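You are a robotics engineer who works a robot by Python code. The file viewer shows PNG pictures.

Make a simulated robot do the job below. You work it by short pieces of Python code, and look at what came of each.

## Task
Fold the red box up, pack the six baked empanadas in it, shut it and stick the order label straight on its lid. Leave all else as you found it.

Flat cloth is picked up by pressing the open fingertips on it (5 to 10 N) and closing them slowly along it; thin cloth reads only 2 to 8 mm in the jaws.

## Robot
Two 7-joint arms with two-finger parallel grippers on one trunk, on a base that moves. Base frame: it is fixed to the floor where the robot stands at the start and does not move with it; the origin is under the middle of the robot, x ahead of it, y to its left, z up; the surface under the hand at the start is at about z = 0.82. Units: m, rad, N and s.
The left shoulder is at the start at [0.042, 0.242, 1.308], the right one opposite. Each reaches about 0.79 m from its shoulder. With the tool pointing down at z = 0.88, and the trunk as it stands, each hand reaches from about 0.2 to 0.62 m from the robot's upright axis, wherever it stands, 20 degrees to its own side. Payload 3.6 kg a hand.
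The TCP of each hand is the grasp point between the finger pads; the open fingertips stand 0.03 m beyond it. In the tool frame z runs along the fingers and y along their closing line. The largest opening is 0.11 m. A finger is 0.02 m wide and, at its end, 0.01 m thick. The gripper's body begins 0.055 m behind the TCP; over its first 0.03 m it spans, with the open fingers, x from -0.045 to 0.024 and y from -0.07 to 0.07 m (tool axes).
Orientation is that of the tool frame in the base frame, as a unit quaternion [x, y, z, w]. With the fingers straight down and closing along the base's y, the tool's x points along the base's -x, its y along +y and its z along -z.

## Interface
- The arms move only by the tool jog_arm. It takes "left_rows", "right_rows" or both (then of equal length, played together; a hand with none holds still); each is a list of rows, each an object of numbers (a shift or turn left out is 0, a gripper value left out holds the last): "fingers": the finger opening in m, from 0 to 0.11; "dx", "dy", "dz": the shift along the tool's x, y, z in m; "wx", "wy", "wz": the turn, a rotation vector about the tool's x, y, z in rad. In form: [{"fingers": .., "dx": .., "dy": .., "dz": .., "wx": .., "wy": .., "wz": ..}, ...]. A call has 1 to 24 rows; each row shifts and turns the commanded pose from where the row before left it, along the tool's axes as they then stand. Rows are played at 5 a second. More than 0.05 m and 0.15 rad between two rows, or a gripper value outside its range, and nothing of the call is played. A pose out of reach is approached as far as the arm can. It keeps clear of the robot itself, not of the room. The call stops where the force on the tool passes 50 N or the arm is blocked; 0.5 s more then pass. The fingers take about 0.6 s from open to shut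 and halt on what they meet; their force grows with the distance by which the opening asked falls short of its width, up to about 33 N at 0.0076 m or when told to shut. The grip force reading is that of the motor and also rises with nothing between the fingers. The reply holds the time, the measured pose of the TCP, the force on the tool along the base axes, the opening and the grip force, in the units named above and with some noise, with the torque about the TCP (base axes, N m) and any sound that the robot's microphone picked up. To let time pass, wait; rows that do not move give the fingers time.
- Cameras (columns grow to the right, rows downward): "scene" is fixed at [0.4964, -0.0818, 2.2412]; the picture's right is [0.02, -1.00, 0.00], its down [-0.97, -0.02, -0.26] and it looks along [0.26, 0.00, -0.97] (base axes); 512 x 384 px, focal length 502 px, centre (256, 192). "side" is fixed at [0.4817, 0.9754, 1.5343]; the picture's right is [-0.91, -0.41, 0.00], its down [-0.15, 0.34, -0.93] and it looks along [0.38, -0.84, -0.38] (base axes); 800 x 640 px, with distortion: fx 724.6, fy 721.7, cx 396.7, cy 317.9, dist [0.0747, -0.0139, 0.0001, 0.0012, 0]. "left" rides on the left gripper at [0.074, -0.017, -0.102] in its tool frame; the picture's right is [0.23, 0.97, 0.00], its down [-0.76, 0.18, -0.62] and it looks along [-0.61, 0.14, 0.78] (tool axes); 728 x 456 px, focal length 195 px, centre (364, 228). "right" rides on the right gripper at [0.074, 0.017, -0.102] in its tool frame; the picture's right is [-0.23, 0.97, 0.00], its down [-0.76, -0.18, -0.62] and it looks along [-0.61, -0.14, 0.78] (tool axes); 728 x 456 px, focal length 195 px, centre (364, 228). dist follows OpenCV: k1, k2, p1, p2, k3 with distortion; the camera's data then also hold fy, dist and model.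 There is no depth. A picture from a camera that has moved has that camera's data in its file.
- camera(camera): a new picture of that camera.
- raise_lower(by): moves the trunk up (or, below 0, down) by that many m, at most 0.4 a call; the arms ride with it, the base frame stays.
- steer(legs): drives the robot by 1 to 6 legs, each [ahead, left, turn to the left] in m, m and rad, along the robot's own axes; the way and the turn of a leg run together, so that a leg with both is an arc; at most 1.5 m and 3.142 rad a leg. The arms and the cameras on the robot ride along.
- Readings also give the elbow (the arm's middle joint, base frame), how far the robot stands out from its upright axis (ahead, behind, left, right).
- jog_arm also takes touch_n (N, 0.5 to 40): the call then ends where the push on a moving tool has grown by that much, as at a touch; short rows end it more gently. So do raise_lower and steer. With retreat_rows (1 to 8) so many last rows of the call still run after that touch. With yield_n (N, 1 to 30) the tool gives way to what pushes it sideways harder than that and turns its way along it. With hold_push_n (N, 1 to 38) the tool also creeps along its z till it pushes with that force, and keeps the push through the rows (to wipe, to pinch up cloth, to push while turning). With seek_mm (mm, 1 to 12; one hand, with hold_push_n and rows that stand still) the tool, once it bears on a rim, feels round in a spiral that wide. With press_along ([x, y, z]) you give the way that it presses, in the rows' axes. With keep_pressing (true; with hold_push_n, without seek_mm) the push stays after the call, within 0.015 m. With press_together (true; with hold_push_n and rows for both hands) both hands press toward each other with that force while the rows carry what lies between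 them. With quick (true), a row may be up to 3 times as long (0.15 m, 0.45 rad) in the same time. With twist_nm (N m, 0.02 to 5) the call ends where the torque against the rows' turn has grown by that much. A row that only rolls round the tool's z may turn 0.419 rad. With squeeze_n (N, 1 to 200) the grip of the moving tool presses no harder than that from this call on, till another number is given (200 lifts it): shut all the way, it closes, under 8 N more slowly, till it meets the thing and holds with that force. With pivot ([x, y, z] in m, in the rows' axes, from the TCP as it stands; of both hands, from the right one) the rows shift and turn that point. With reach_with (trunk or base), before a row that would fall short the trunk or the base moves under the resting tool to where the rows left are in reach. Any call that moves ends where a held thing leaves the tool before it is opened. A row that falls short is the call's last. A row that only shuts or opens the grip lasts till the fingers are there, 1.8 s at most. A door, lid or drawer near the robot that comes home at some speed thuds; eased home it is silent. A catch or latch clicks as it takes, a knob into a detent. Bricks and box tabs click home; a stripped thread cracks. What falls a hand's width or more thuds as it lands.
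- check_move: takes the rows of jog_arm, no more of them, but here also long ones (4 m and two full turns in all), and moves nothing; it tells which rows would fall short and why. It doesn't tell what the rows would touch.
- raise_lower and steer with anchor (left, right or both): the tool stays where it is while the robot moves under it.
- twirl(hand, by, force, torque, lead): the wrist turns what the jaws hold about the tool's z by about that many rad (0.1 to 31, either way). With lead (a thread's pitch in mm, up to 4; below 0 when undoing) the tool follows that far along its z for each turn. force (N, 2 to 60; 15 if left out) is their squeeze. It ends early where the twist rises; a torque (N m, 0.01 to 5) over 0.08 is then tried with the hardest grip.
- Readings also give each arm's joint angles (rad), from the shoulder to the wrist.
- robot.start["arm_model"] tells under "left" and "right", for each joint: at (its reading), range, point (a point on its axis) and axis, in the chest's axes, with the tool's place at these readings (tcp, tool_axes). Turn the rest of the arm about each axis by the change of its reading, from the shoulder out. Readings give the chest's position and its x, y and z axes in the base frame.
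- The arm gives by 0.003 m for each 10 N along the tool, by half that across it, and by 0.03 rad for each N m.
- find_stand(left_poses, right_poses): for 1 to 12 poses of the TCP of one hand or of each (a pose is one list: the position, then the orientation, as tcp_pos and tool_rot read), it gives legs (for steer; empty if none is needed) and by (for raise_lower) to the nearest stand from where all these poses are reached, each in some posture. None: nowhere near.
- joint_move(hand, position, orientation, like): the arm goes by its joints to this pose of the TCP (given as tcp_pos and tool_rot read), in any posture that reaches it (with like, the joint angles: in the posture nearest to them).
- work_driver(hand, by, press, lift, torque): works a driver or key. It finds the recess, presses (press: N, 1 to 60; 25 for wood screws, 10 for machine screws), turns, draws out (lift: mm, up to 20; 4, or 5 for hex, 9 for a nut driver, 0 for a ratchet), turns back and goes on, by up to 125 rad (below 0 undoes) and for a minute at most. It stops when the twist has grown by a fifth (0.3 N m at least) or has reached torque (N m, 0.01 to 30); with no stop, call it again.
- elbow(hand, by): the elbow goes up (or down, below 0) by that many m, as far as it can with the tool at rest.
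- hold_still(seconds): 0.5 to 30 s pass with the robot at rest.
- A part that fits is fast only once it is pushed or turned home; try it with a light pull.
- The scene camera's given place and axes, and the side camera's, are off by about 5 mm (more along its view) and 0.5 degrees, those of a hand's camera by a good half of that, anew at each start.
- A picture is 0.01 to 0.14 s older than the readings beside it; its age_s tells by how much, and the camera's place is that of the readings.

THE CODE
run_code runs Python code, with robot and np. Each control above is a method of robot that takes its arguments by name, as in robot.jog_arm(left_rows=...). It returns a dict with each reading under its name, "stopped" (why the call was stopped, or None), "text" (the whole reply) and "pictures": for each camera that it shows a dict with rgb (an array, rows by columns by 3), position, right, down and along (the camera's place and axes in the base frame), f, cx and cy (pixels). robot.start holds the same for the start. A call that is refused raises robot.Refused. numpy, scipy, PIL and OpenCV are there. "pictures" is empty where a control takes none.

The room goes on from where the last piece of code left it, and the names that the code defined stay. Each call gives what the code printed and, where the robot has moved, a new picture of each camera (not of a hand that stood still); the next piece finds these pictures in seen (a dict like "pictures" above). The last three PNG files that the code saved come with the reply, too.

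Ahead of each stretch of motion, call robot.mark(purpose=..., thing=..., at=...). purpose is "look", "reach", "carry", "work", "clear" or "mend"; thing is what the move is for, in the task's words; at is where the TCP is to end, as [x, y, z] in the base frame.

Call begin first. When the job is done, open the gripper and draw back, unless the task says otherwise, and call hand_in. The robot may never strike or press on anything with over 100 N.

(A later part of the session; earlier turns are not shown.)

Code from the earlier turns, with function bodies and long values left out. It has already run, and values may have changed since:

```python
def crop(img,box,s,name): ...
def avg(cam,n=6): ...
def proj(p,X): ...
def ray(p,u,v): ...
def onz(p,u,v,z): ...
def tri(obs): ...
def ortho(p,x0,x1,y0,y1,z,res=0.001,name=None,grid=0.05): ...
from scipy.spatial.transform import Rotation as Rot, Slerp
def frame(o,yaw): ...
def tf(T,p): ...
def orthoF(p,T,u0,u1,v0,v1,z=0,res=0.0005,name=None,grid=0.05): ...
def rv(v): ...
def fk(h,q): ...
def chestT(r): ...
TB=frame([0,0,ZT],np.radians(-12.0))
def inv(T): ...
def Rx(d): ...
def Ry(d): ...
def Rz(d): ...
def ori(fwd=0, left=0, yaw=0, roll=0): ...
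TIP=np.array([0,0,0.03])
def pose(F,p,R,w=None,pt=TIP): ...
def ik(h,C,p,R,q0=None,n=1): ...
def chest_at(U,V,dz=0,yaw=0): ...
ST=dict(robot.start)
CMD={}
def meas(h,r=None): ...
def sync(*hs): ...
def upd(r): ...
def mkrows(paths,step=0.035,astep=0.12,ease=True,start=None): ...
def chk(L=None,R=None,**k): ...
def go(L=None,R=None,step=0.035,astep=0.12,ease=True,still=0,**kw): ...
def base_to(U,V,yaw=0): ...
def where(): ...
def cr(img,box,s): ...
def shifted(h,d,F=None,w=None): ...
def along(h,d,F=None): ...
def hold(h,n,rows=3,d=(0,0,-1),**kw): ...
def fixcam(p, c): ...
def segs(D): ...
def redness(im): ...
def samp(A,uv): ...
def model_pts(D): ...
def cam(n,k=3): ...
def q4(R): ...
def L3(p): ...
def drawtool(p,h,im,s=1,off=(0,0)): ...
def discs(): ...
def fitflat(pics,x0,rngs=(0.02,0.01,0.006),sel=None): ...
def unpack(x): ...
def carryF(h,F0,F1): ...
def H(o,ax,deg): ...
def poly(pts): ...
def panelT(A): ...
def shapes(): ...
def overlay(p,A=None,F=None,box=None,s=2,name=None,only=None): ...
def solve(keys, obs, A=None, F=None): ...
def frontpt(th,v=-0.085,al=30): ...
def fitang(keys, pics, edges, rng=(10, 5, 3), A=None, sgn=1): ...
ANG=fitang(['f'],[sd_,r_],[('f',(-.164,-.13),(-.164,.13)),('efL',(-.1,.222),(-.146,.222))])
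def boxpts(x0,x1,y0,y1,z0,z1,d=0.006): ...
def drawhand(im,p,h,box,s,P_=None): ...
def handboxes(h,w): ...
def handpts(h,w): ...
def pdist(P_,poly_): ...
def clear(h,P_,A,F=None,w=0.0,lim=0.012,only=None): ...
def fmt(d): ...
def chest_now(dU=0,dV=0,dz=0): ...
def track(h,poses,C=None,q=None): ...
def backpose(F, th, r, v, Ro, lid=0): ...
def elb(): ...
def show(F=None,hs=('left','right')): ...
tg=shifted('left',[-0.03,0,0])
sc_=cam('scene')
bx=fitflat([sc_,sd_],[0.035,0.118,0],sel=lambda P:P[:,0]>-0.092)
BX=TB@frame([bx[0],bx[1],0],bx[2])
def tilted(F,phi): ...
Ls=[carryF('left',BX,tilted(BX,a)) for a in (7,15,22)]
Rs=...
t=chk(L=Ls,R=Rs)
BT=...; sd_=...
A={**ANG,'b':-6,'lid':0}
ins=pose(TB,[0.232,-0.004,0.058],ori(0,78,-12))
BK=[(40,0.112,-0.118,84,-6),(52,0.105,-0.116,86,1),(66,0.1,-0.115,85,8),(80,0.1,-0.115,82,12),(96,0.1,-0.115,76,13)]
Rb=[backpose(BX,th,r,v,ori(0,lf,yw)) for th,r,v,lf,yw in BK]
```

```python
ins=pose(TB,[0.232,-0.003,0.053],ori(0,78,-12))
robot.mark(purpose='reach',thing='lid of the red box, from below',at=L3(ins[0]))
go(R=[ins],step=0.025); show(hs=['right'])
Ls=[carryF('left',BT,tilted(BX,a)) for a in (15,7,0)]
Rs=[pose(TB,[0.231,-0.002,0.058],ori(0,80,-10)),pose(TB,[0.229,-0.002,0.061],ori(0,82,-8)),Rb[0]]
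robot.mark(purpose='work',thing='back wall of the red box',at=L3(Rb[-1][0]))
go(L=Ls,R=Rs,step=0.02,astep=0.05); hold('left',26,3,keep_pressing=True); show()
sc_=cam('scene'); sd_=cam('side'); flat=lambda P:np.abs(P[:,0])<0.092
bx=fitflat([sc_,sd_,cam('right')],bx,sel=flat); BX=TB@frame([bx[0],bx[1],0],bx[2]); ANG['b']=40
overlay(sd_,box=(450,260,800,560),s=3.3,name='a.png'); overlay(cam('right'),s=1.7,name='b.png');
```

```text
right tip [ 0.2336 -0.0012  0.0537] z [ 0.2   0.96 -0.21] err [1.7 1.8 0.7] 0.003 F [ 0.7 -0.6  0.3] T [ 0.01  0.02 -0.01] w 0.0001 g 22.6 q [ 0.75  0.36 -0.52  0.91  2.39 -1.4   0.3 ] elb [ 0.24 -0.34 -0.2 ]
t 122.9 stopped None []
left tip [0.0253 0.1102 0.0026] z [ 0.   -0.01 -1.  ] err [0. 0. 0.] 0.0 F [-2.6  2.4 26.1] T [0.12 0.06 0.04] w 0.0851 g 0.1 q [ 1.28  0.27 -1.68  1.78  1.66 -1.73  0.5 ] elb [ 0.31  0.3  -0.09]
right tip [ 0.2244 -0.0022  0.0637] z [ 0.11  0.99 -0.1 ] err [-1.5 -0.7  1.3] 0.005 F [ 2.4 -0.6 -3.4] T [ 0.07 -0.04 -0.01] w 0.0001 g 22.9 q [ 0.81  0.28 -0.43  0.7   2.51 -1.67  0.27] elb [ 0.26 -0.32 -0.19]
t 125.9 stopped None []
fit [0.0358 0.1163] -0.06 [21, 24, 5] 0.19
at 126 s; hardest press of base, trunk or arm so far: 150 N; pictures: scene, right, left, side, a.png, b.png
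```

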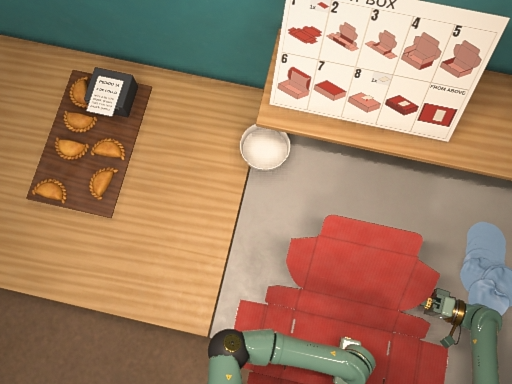

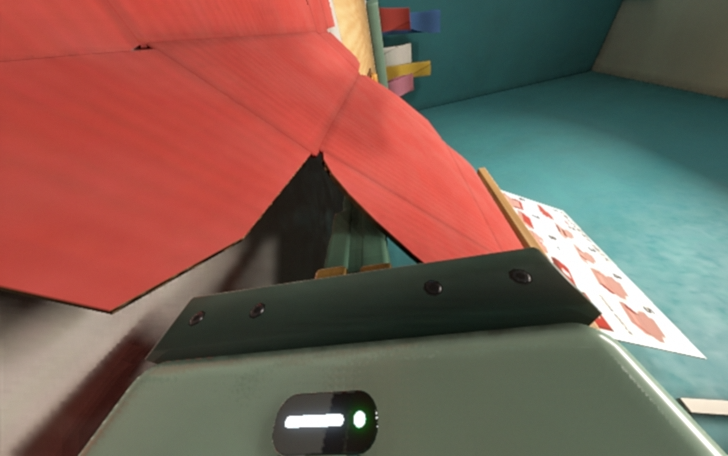

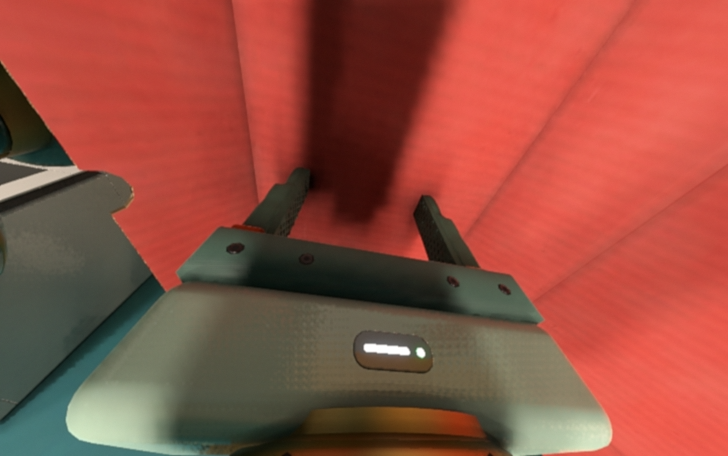

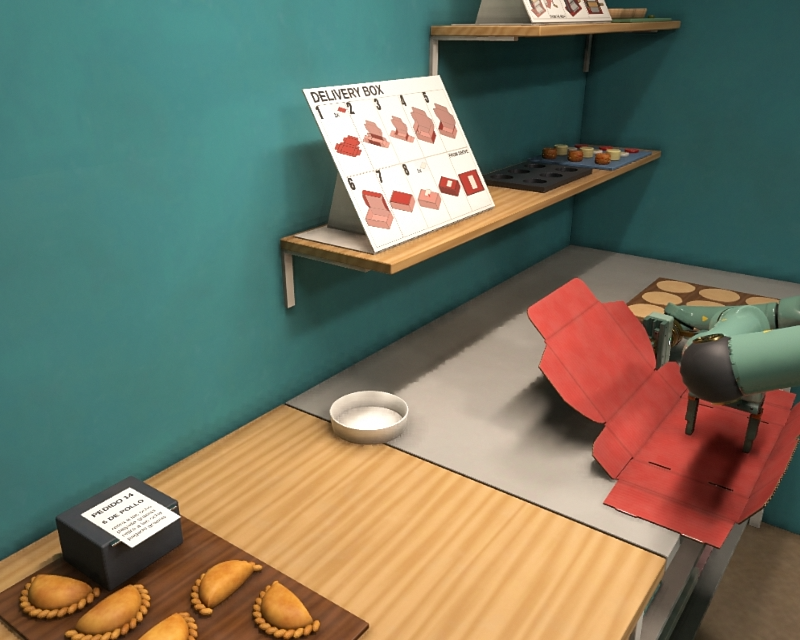

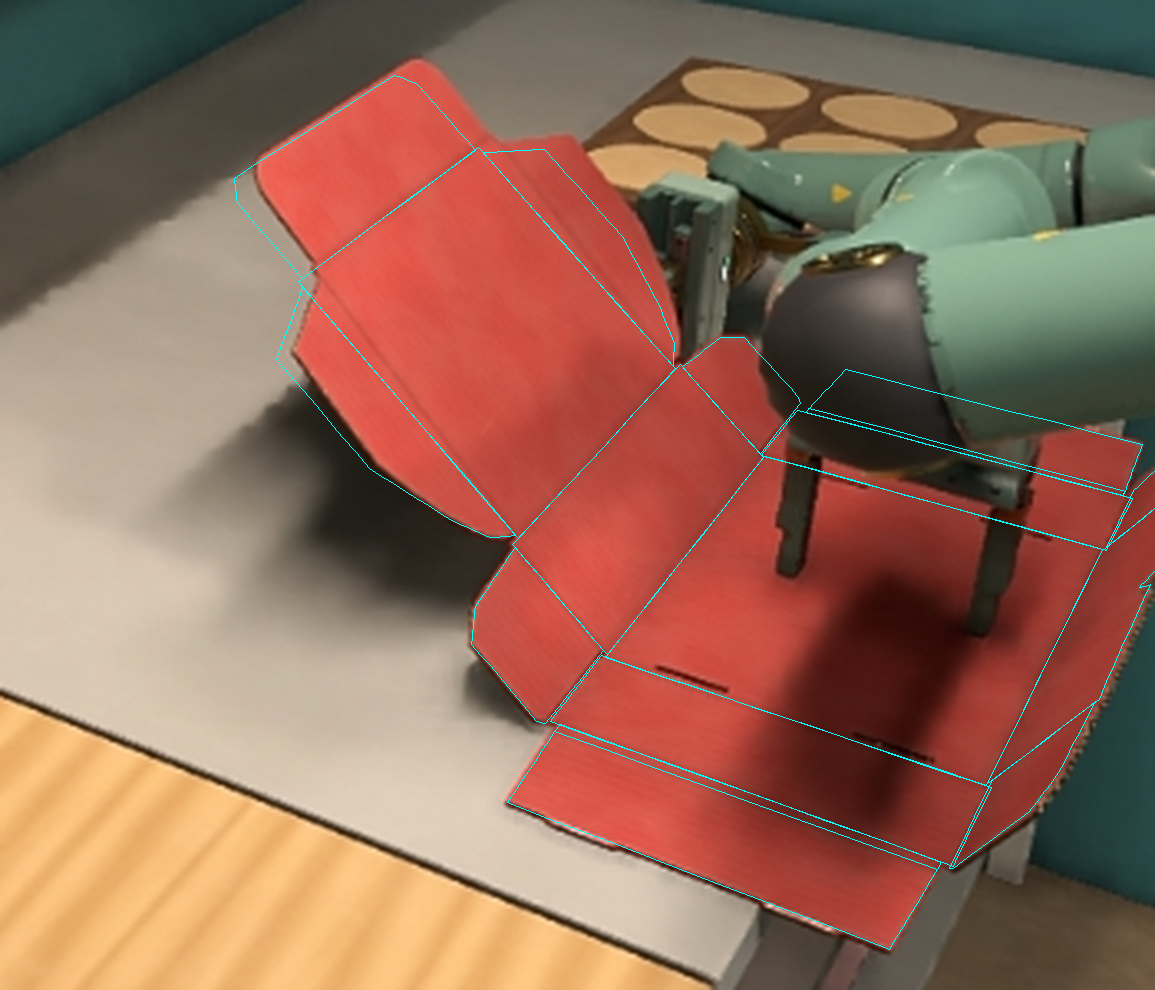

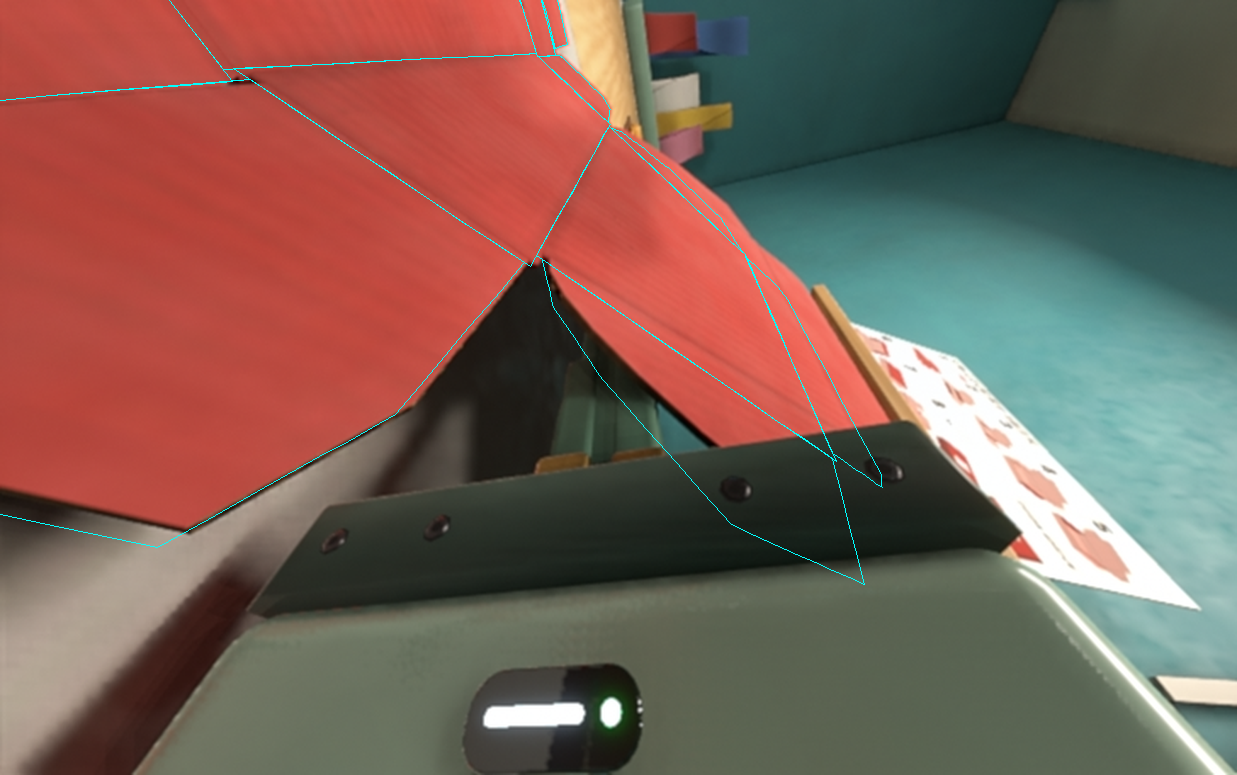

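```python
BK=[(52,0.105,-0.116,86,1),(66,0.1,-0.115,85,8),(80,0.1,-0.115,82,12),(94,0.1,-0.115,76,13)]
Rb=[backpose(BX,th,r,v,ori(0,lf,yw)) for th,r,v,lf,yw in BK]
robot.mark(purpose='work',thing='back wall of the red box',at=L3(Rb[-1][0]))
go(R=Rb,step=0.012,still=3); show()
sd_=cam('side'); ANG['b']=94
overlay(sd_,box=(450,220,800,560),s=3.1,name='a.png');
for i in range(3):
    pass
```

```text
left tip [0.0253 0.1102 0.0025] z [ 0.   -0.01 -1.  ] err [ 0.1  0.  -0.1] 0.004 F [-1.5  1.6 25. ] T [0.14 0.12 0.02] w 0.0851 g 0.0 q [ 1.28  0.27 -1.68  1.77  1.66 -1.73  0.5 ] elb [ 0.31  0.3  -0.09]
right tip [0.1314 0.0005 0.1049] z [-0.21  0.95 -0.24] err [-1.  -0.8  1.4] 0.005 F [ 0.6 -0.4  0.2] T [-0.02 -0.02 -0.08] w 0.0001 g 23.3 q [ 0.69  0.4  -0.43  1.21  2.51 -1.93  0.68] elb [ 0.22 -0.35 -0.21]
t 128.6 stopped None []
at 129 s; hardest press of base, trunk or arm so far: 150 N; pictures: scene, right, side, a.png
```

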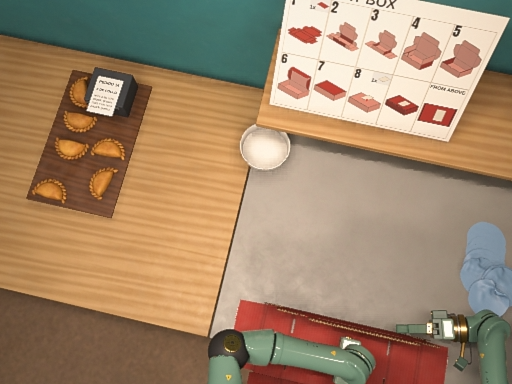

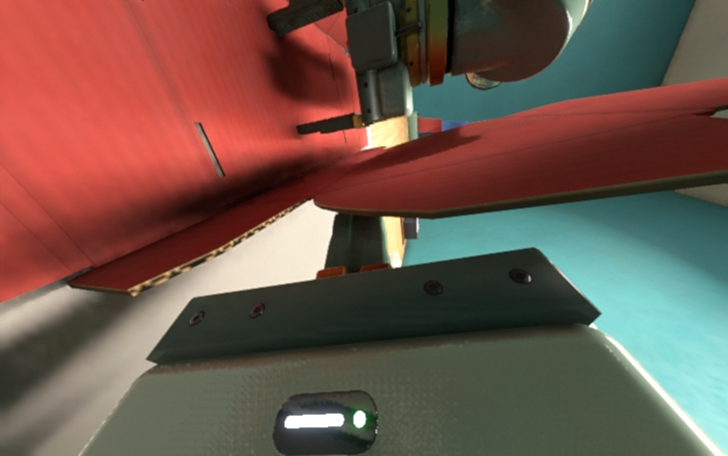

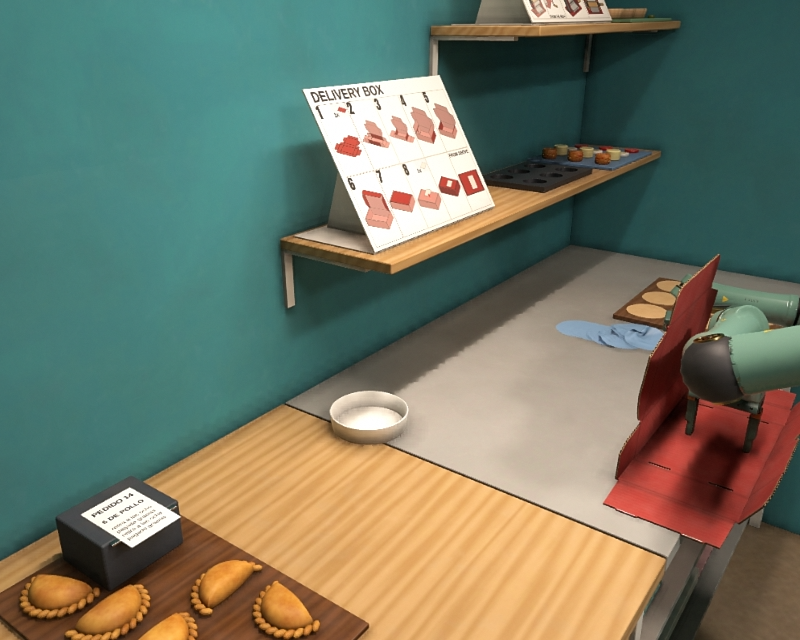

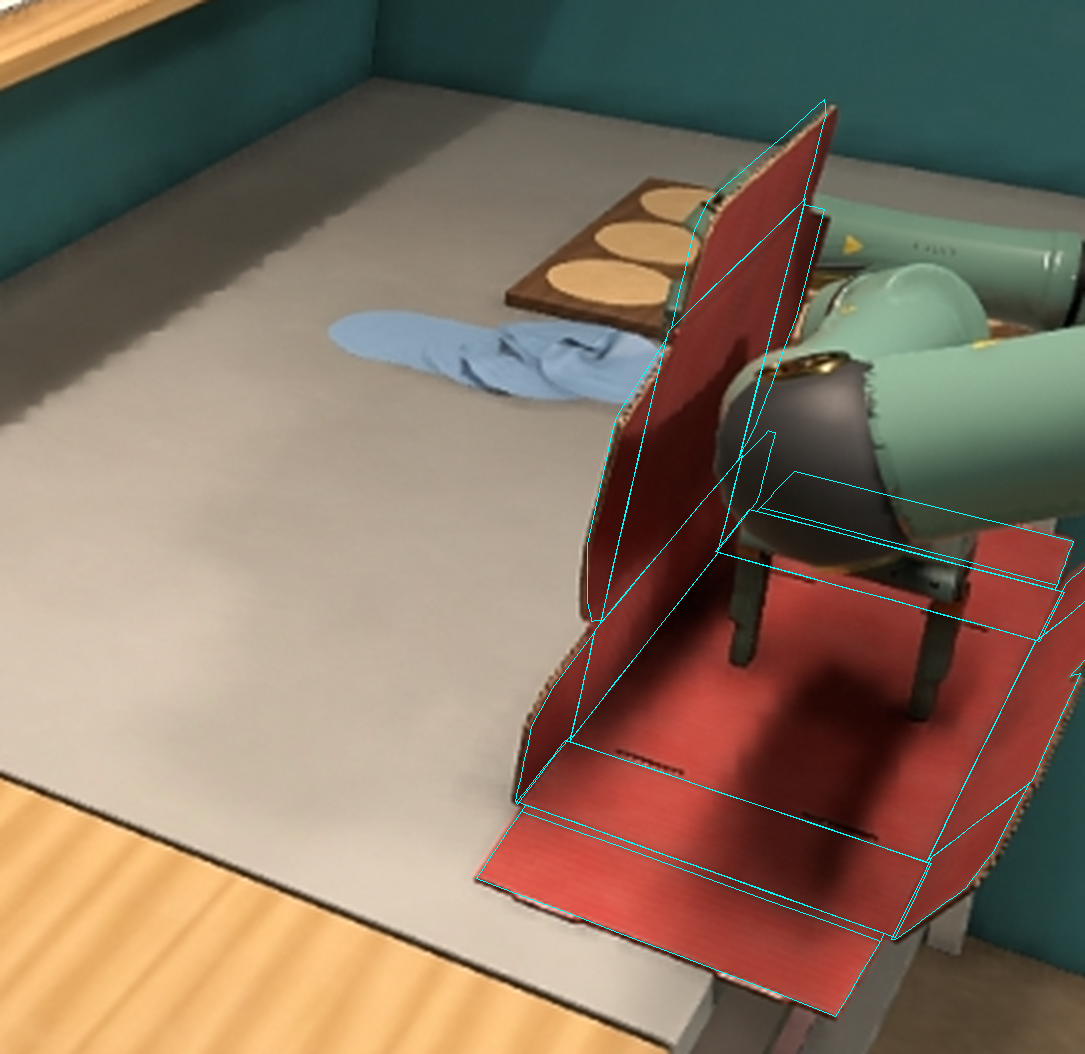

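```python
for i in range(3):
    upd(robot.hold_still(seconds=1.0)); show(hs=['right'])
```

```text
right tip [0.1315 0.0006 0.105 ] z [-0.21  0.95 -0.24] err [-1.  -0.6  1.5] 0.005 F [ 2.1 -0.6  0.2] T [-0.01 -0.01 -0.04] w 0.0001 g 23.1 q [ 0.69  0.4  -0.43  1.21  2.51 -1.94  0.68] elb [ 0.22 -0.35 -0.21]
t 129.6 stopped None []
right tip [0.1315 0.0006 0.105 ] z [-0.21  0.95 -0.24] err [-1.  -0.6  1.5] 0.005 F [ 1.3 -0.1  0.6] T [ 0.03 -0.03 -0.02] w 0.0001 g 22.9 q [ 0.69  0.4  -0.43  1.21  2.51 -1.94  0.68] elb [ 0.22 -0.35 -0.21]
t 130.6 stopped None []
right tip [0.1315 0.0005 0.105 ] z [-0.21  0.95 -0.24] err [-0.9 -0.7  1.5] 0.005 F [ 1.4 -0.2 -0.6] T [ 0.01 -0.03 -0.06] w 0.0001 g 23.0 q [ 0.69  0.4  -0.43  1.21  2.51 -1.94  0.68] elb [ 0.22 -0.35 -0.21]
t 131.6 stopped None []
at 132 s; hardest press of base, trunk or arm so far: 150 N; pictures: scene, side
```

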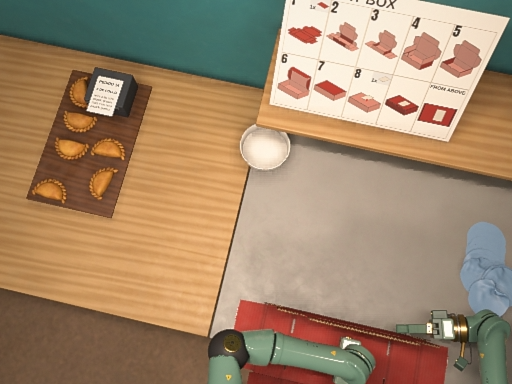

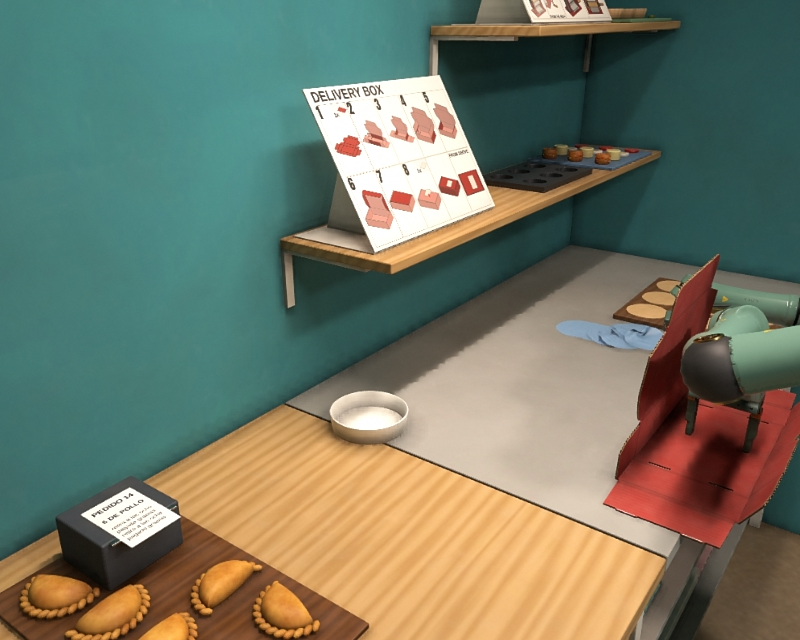

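```python
BKr=[(80,0.1,-0.115,82,12),(66,0.1,-0.115,85,8),(52,0.105,-0.116,86,1),(40,0.112,-0.118,84,-6)]
Rb=[backpose(BX,th,r,v,ori(0,lf,yw)) for th,r,v,lf,yw in BKr]
robot.mark(purpose='work',thing='back wall of the red box',at=L3(Rb[-1][0]))
go(R=Rb,step=0.025); show(hs=['right'])
sd_=cam('side'); ANG['b']=45
EB=[('b',(.095,.135),(.16,.135)),('ebL',(.1,.222),(.146,.222))]; EL=[('tuck',(.4105,-.1),(.4105,.1)),('tuck',(.35,.122),(.395,.122)),('wL',(.245,.1907),(.315,.1907))]
ANG=fitang(['b'],[sd_],EB[1:],(15,4)); ANG=fitang(['lid'],[sd_],EL,(10,3))
overlay(sd_,box=(450,220,800,560),s=3.1,name='a.png')
Lp=[pose(BX,[0.0,0.12,0.035],ori(0,0,0,-90),0.08),pose(BX,[0.027,0.262,0.012],ori(0,0,0,-90),0.08)]
print([fmt(clear('left',p,ANG)) for p in Lp],[(round(e,3),np.round(q,2),np.round(el,2)) for e,q,el in track('left',Lp)]); chk(L=Lp)
```

```text
right tip [ 0.2218 -0.0032  0.0648] z [ 0.11  0.99 -0.1 ] err [-1.3 -1.3  2.4] 0.008 F [-0.1 -0.4 -0.6] T [0.03 0.02 0.  ] w 0.0001 g 23.2 q [ 0.79  0.24 -0.3   0.72  2.41 -1.72  0.31] elb [ 0.26 -0.31 -0.19]
t 133.9 stopped None []
{'b': 47.6}
{'lid': -2.6}
[{}, {'fin:iL': 9}] [(np.float64(0.0), array([ 1.33,  0.68, -1.64,  2.02,  1.71, -1.72,  0.34]), array([-0.04,  0.51,  0.31])), (np.float64(0.0), array([ 1.24,  1.02, -1.56,  1.93,  1.67, -1.56, -0.15]), array([-0.12,  0.59,  0.32]))]
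check: every row is in reach
at 134 s; hardest press of base, trunk or arm so far: 150 N; pictures: scene, right, side, a.png
```

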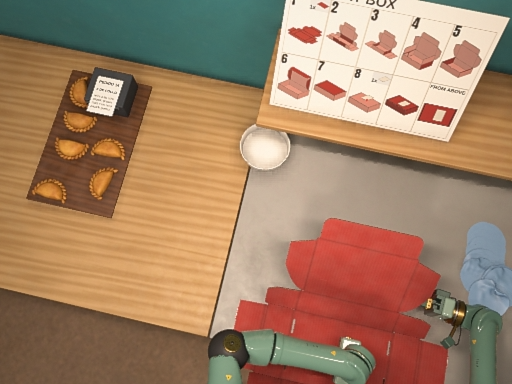

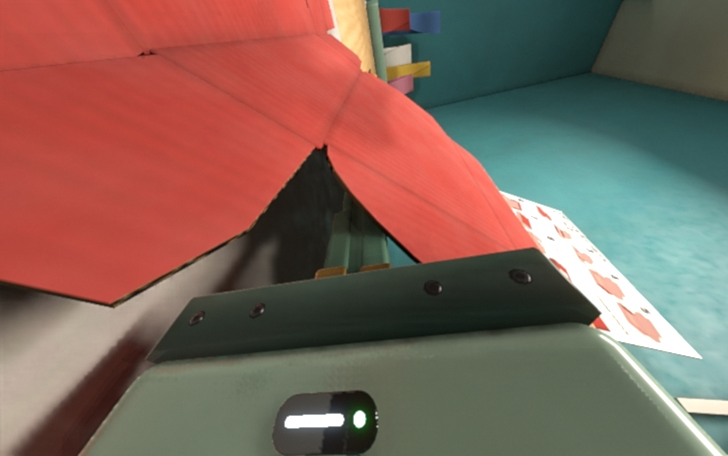

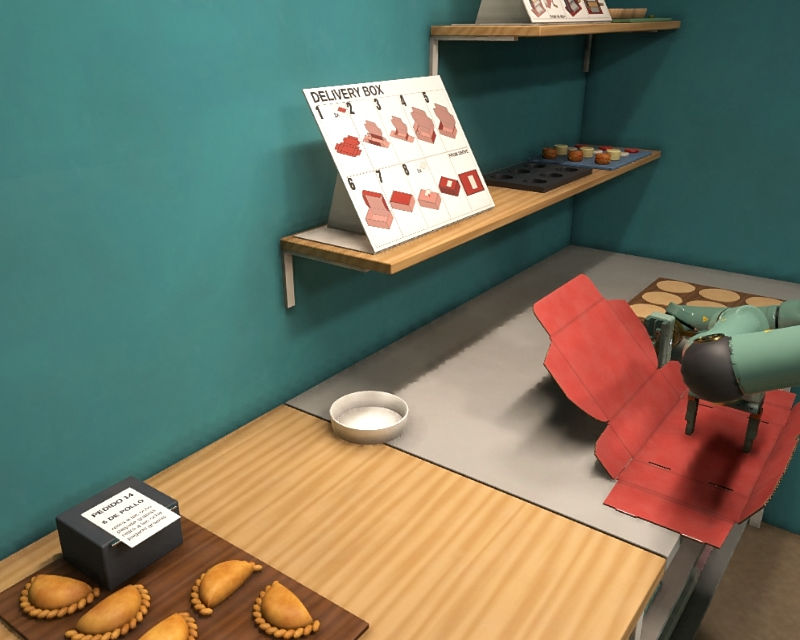

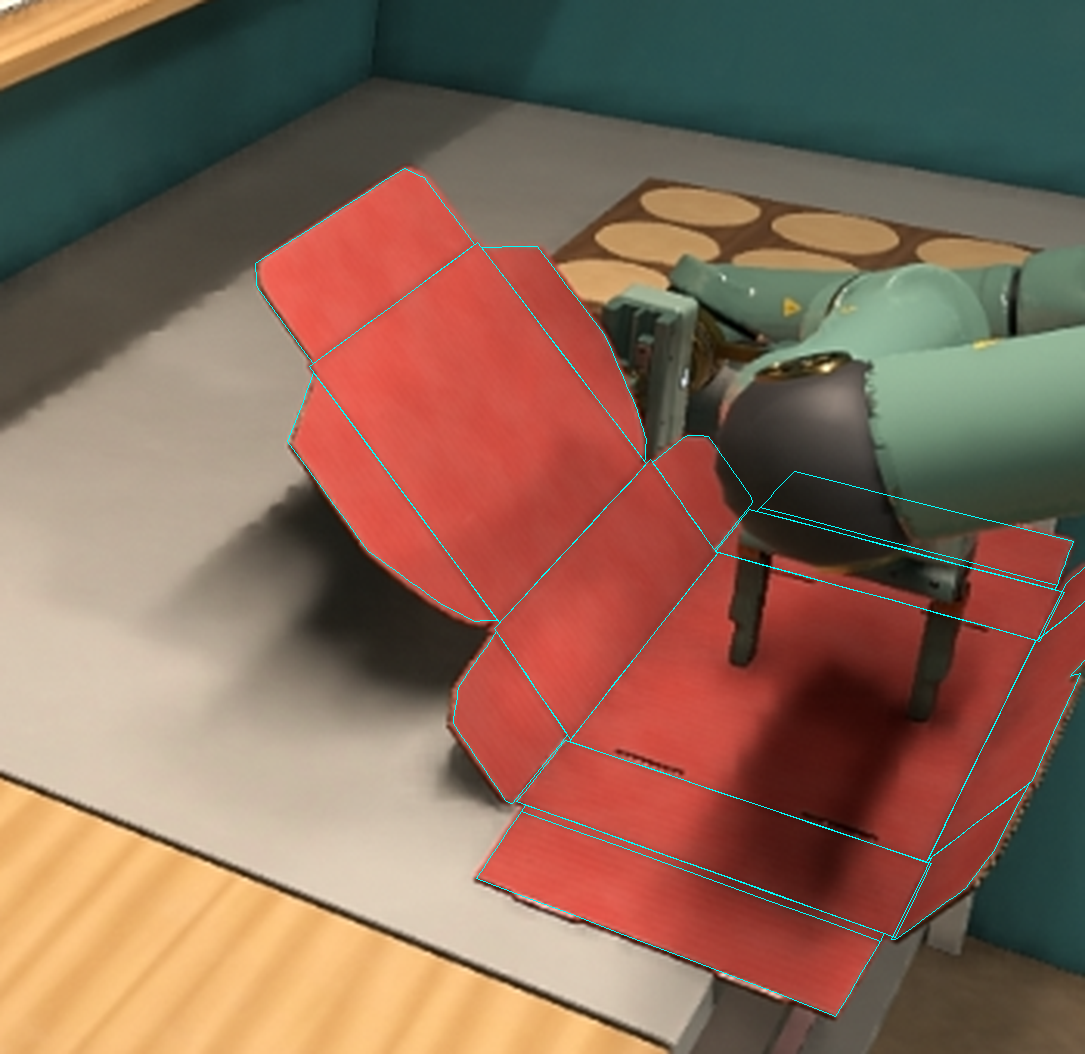

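```python
ins=pose(TB,[0.238,-0.003,0.05],ori(0,79,-11))
robot.mark(purpose='reach',thing='left flap of the red box',at=L3(Lp[-1][0]))
go(R=[ins],step=0.02)
go(L=[shifted('left',[0,0,0.024])],step=0.025); sync('left')
go(L=Lp,step=0.04); show(BX,['left'])
sc_=cam('scene'); sd_=cam('side'); bx=fitflat([sc_,sd_,cam('left')],bx,sel=flat); BX=TB@frame([bx[0],bx[1],0],bx[2])
ANG['b']=40; ANG=fitang(['b'],[sd_],EB[1:],(15,4)); ANG=fitang(['lid'],[sd_],EL,(10,3))
go(L=[shifted('left',[0,0,-0.016])],step=0.004,ease=False,touch_n=4); hold('left',33,4,keep_pressing=True); show(BX)
overlay(cam('side'),box=(450,220,800,560),s=3.1,name='a.png')
BK=[(45,0.11,-0.118,84,-4),(56,0.105,-0.116,86,3),(68,0.1,-0.115,85,8),(82,0.1,-0.115,82,12),(96,0.1,-0.114,75,13),(112,0.098,-0.111,67,10),(128,0.09,-0.108,59,6),(143,0.079,-0.106,52,2),(157,0.066,-0.105,46,-2),(166,0.061,-0.105,43,-4),(173,0.059,-0.105,42,-5)]
Rb=[backpose(BX,th,r,v,ori(0,lf,yw)) for th,r,v,lf,yw in BK]
for k,p in zip(BK,Rb): print(k[0],np.round(tf(inv(BX),p[0]+p[1]@TIP),3),fmt(clear('right',p,{**ANG,'b':k[0],'lid':0})),fmt(clear('left',(*meas('left'),0.08),{**ANG,'b':k[0],'lid':0},only=['lid','wL','ebL','tuck'],lim=0.03)))
print([(round(e,3),np.round(q,2),np.round(el,2)) for e,q,el in track('right',Rb)][-4:]); chk(R=Rb)
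```

```text
left tip [0.0246 0.2626 0.0135] z [ 0.  0. -1.] err [-2.4  0.4  1.5] 0.007 F [-0.1  0.6  0.1] T [-0.03  0.03  0.  ] w 0.0805 g 0.1 q [ 1.25  1.02 -1.58  1.95  1.67 -1.56 -0.13] elb [ 0.2   0.49 -0.06]
t 137.7 stopped None []
fit [0.0349 0.1185] -0.02 [20, 20, 10] 0.23
{'b': 41.9}
{'lid': -4.3}
left tip [0.0291 0.2603 0.0037] z [ 0.    0.01 -1.  ] err [0. 0. 0.] 0.0 F [-2.2  5.9 34.4] T [0.06 0.31 0.06] w 0.0804 g 0.0 q [ 1.23  1.   -1.58  1.91  1.64 -1.54 -0.15] elb [ 0.21  0.49 -0.06]
right tip [ 0.2007 -0.1218  0.0519] z [ 0.19  0.96 -0.19] err [-2.5 -0.3  1.9] 0.007 F [ 0.2  0.4 -0.8] T [-0.05 -0.    0.02] w 0.0001 g 23.5 q [ 0.77  0.26 -0.32  0.79  2.28 -1.56  0.31] elb [ 0.25 -0.31 -0.2 ]
t 140.2 stopped None []
45 [ 0.18  -0.118  0.069] {'fin:lid': 0, 'fin:wR': 0, 'body:wR': 10} {'fin:table': 4}
56 [ 0.163 -0.116  0.081] {'fin:lid': 0, 'fin:wR': 0, 'body:wR': 5} {'fin:table': 4}
68 [ 0.143 -0.115  0.09 ] {'fin:lid': 0, 'fin:wR': 0, 'body:wR': 3} {'fin:table': 4}
82 [ 0.119 -0.115  0.1  ] {'fin:lid': 0, 'fin:wR': 2, 'body:wR': 3} {'fin:table': 4, 'fin:ebL': 30}
96 [ 0.093 -0.114  0.104] {'fin:lid': 0, 'fin:wR': 2, 'body:ebR': 10, 'body:wR': 9} {'fin:table': 4, 'fin:ebL': 28}
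112 [ 0.068 -0.111  0.099] {'fin:lid': 0, 'fin:wR': 4} {'fin:table': 4, 'fin:ebL': 28, 'body:wL': 24, 'wrist:wL': 29}
128 [ 0.048 -0.108  0.083] {'fin:lid': 0, 'fin:wR': 5} {'fin:table': 4, 'fin:ebL': 28, 'body:wL': 27}
143 [ 0.037 -0.106  0.062] {'fin:b': 6, 'fin:lid': 0, 'fin:wR': 6} {'fin:table': 4, 'fin:ebL': 28}
157 [ 0.035 -0.105  0.041] {'fin:b': 0, 'fin:lid': 0, 'fin:wR': 8} {'fin:table': 4, 'fin:ebL': 28}
166 [ 0.035 -0.105  0.029] {'fin:b': 0, 'fin:lid': 3, 'fin:wR': 9} {'fin:table': 4, 'fin:ebL': 28}
173 [ 0.034 -0.105  0.02 ] {'fin:base': 11, 'fin:b': 0, 'fin:lid': 4, 'fin:wR': 10} {'fin:table': 4, 'fin:ebL': 28}
[(np.float64(0.0), array([ 0.45,  0.54, -0.48,  1.8 ,  1.91, -1.61,  1.01]), array([-0.17, -0.29,  0.15])), (np.float64(0.0), array([ 0.43,  0.53, -0.52,  1.85,  1.74, -1.58,  1.11]), array([-0.18, -0.29,  0.14])), (np.float64(0.0), array([ 0.42,  0.53, -0.54,  1.86,  1.66, -1.58,  1.16]), array([-0.18, -0.29,  0.14])), (np.float64(0.0), array([ 0.41,  0.52, -0.54,  1.86,  1.62, -1.57,  1.17]), array([-0.19, -0.29,  0.14]))]
check: every row is in reach
at 140 s; hardest press of base, trunk or arm so far: 150 N; pictures: scene, right, left, side, a.png
```

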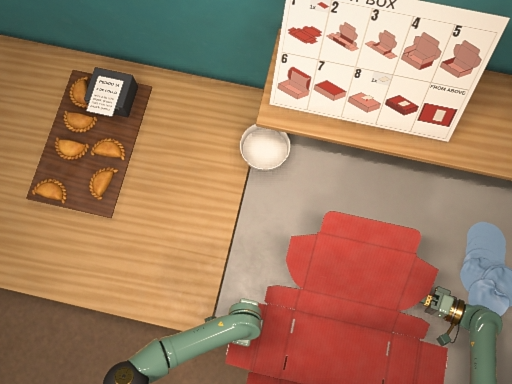

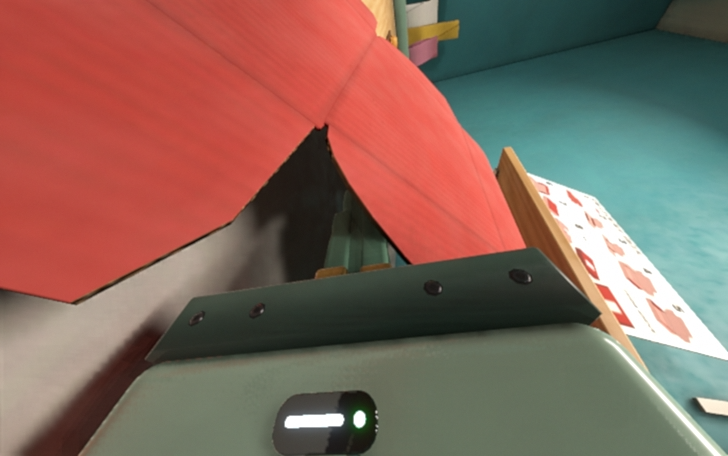

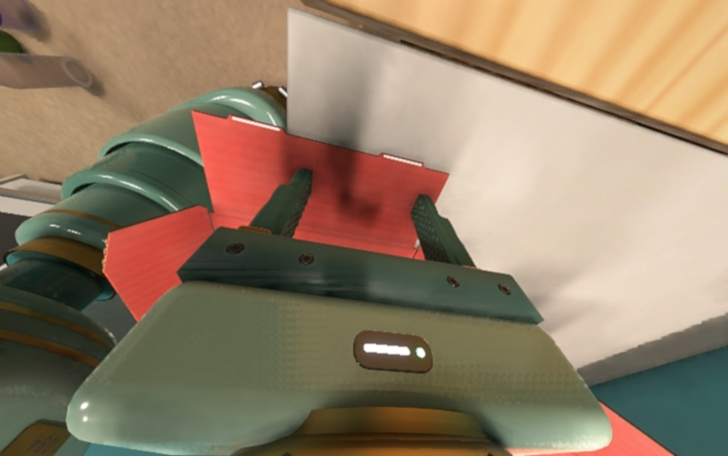

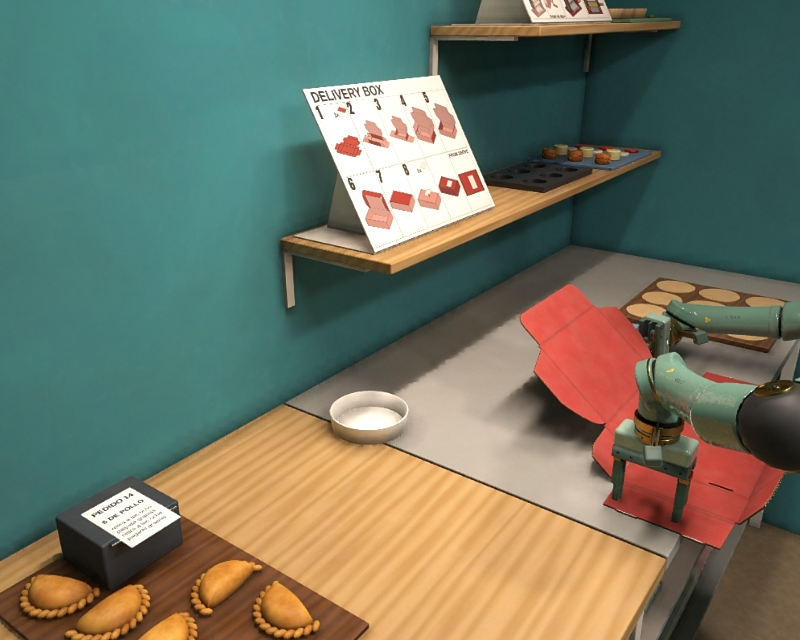

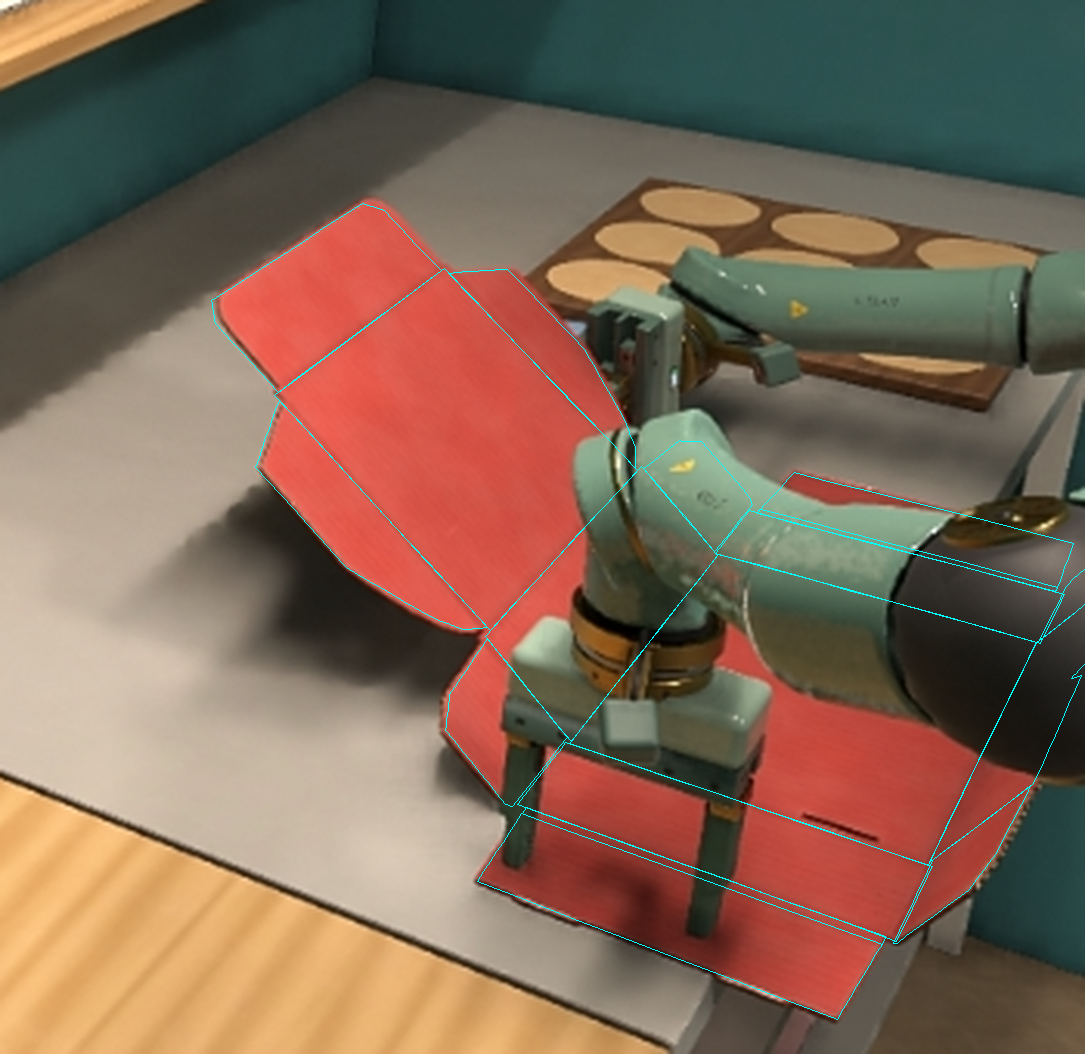

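```python
l_=cam('left'); Vp=TB@np.array([[0,0,1,0],[1,0,0,0],[0,1,0,0],[0,0,0,1.]]).T
Tp=np.eye(4); Tp[:3,0]=TB[:3,2]; Tp[:3,1]=-TB[:3,0]; Tp[:3,2]=np.cross(Tp[:3,0],Tp[:3,1]); Tp[:3,3]=tf(TB,[0,0.096,0])
orthoF(l_,Tp,-0.85,0.45,-0.1,0.7,0,0.0013,'a.png',0.1);
```

```text
at 140 s; hardest press of base, trunk or arm so far: 150 N; pictures: a.png
```

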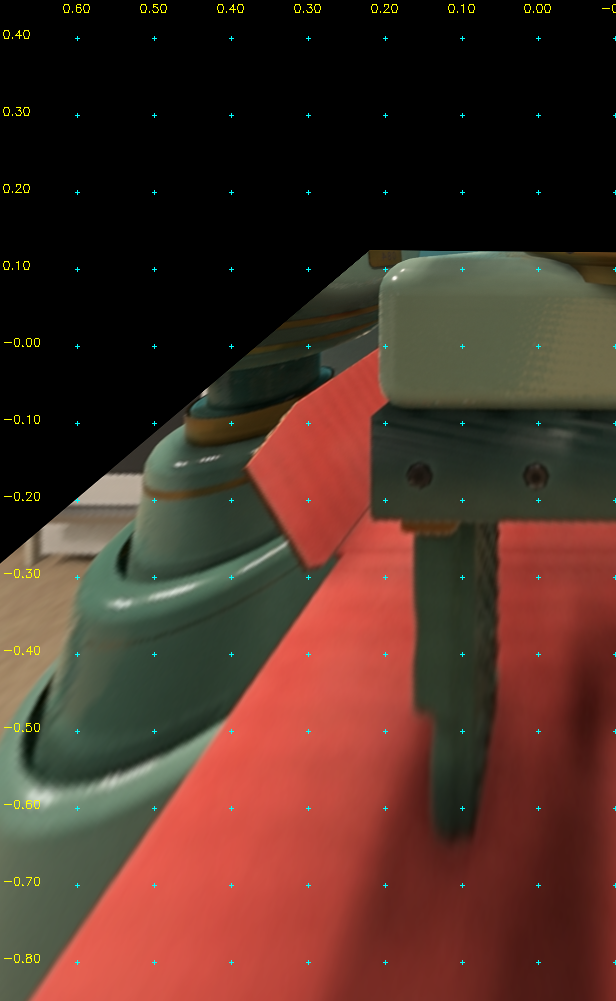

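```python
robot.mark(purpose='work',thing='back wall of the red box',at=L3(Rb[-1][0]))
go(R=Rb[:6],step=0.016); show(BX)
b2=fitflat([cam('scene',2),cam('side',2),cam('left',2)],bx,sel=flat)
if abs(b2[2]-bx[2])<0.03:
    upd(robot.steer(legs=[[-0.07,0,0]],anchor='both')); show(BX); sync(); hold('left',33,3,keep_pressing=True); show(BX); where()
    sd_=cam('side'); bx=fitflat([cam('scene',2),sd_,cam('left',2)],bx,sel=flat); BX=TB@frame([bx[0],bx[1],0],bx[2]); ANG['b']=112; ANG['lid']=3
    overlay(sd_,box=(450,220,800,560),s=3.1,name='a.png')
```

```text
left tip [0.0282 0.2592 0.003 ] z [ 0.  0. -1.] err [-0.9 -1.1 -0.7] 0.01 F [-3.4  4.3 32.7] T [ 0.07  0.33 -0.21] w 0.0805 g 0.2 q [ 1.23  1.   -1.58  1.91  1.64 -1.54 -0.16] elb [ 0.21  0.49 -0.06]
right tip [ 0.0679 -0.1122  0.1021] z [-0.15  0.91 -0.4 ] err [-0.1 -1.1  3.1] 0.011 F [ 1.6 -0.9 -0.4] T [-0.03 -0.06  0.  ] w 0.0001 g 22.6 q [ 0.58  0.48 -0.44  1.52  2.29 -1.77  0.79] elb [ 0.2  -0.38 -0.22]
t 142.8 stopped None []
fit [0.0326 0.1187] -0.55 [12, 20, 9] 0.31
left tip [0.0282 0.259  0.003 ] z [ 0.  0. -1.] err [-0.9 -1.2 -0.7] 0.013 F [-1.1  3.2 31.1] T [ 0.04  0.35 -0.37] w 0.0805 g 0.2 q [ 1.26  0.85 -1.53  1.61  1.73 -1.56 -0.33] elb [ 0.24  0.46 -0.07]
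right tip [ 0.066  -0.1129  0.1011] z [-0.15  0.91 -0.39] err [-2.  -1.9  2. ] 0.01 F [ 1.8 -1.8  0.5] T [-0.01 -0.06 -0.03] w 0.0001 g 22.4 q [ 0.81  0.37 -0.48  1.13  2.33 -1.87  0.69] elb [ 0.25 -0.34 -0.18]
t 145.1 stopped None []
left tip [0.0282 0.259  0.003 ] z [ 0.  0. -1.] err [0. 0. 0.] 0.0 F [ 0.4  4.  34.6] T [ 0.08  0.38 -0.33] w 0.0805 g 0.6 q [ 1.26  0.85 -1.53  1.61  1.73 -1.56 -0.33] elb [ 0.24  0.46 -0.07]
right tip [ 0.0661 -0.1126  0.1011] z [-0.15  0.91 -0.39] err [0.1 0.2 0. ] 0.003 F [ 1.  -0.5  0.2] T [-0.01 -0.05 -0.02] w 0.0001 g 23.2 q [ 0.81  0.37 -0.48  1.13  2.33 -1.87  0.69] elb [ 0.25 -0.35 -0.19]
t 145.8 stopped None []
base [-0.42   0.096] 0.08 chest [-0.378  0.096  0.402] [0.616, 0.282, 0.523, 0.414]
fit [0.032  0.1187] -0.68 [11, 20, 9] 0.32
at 146 s; hardest press of base, trunk or arm so far: 150 N; pictures: scene, right, side, a.png
```

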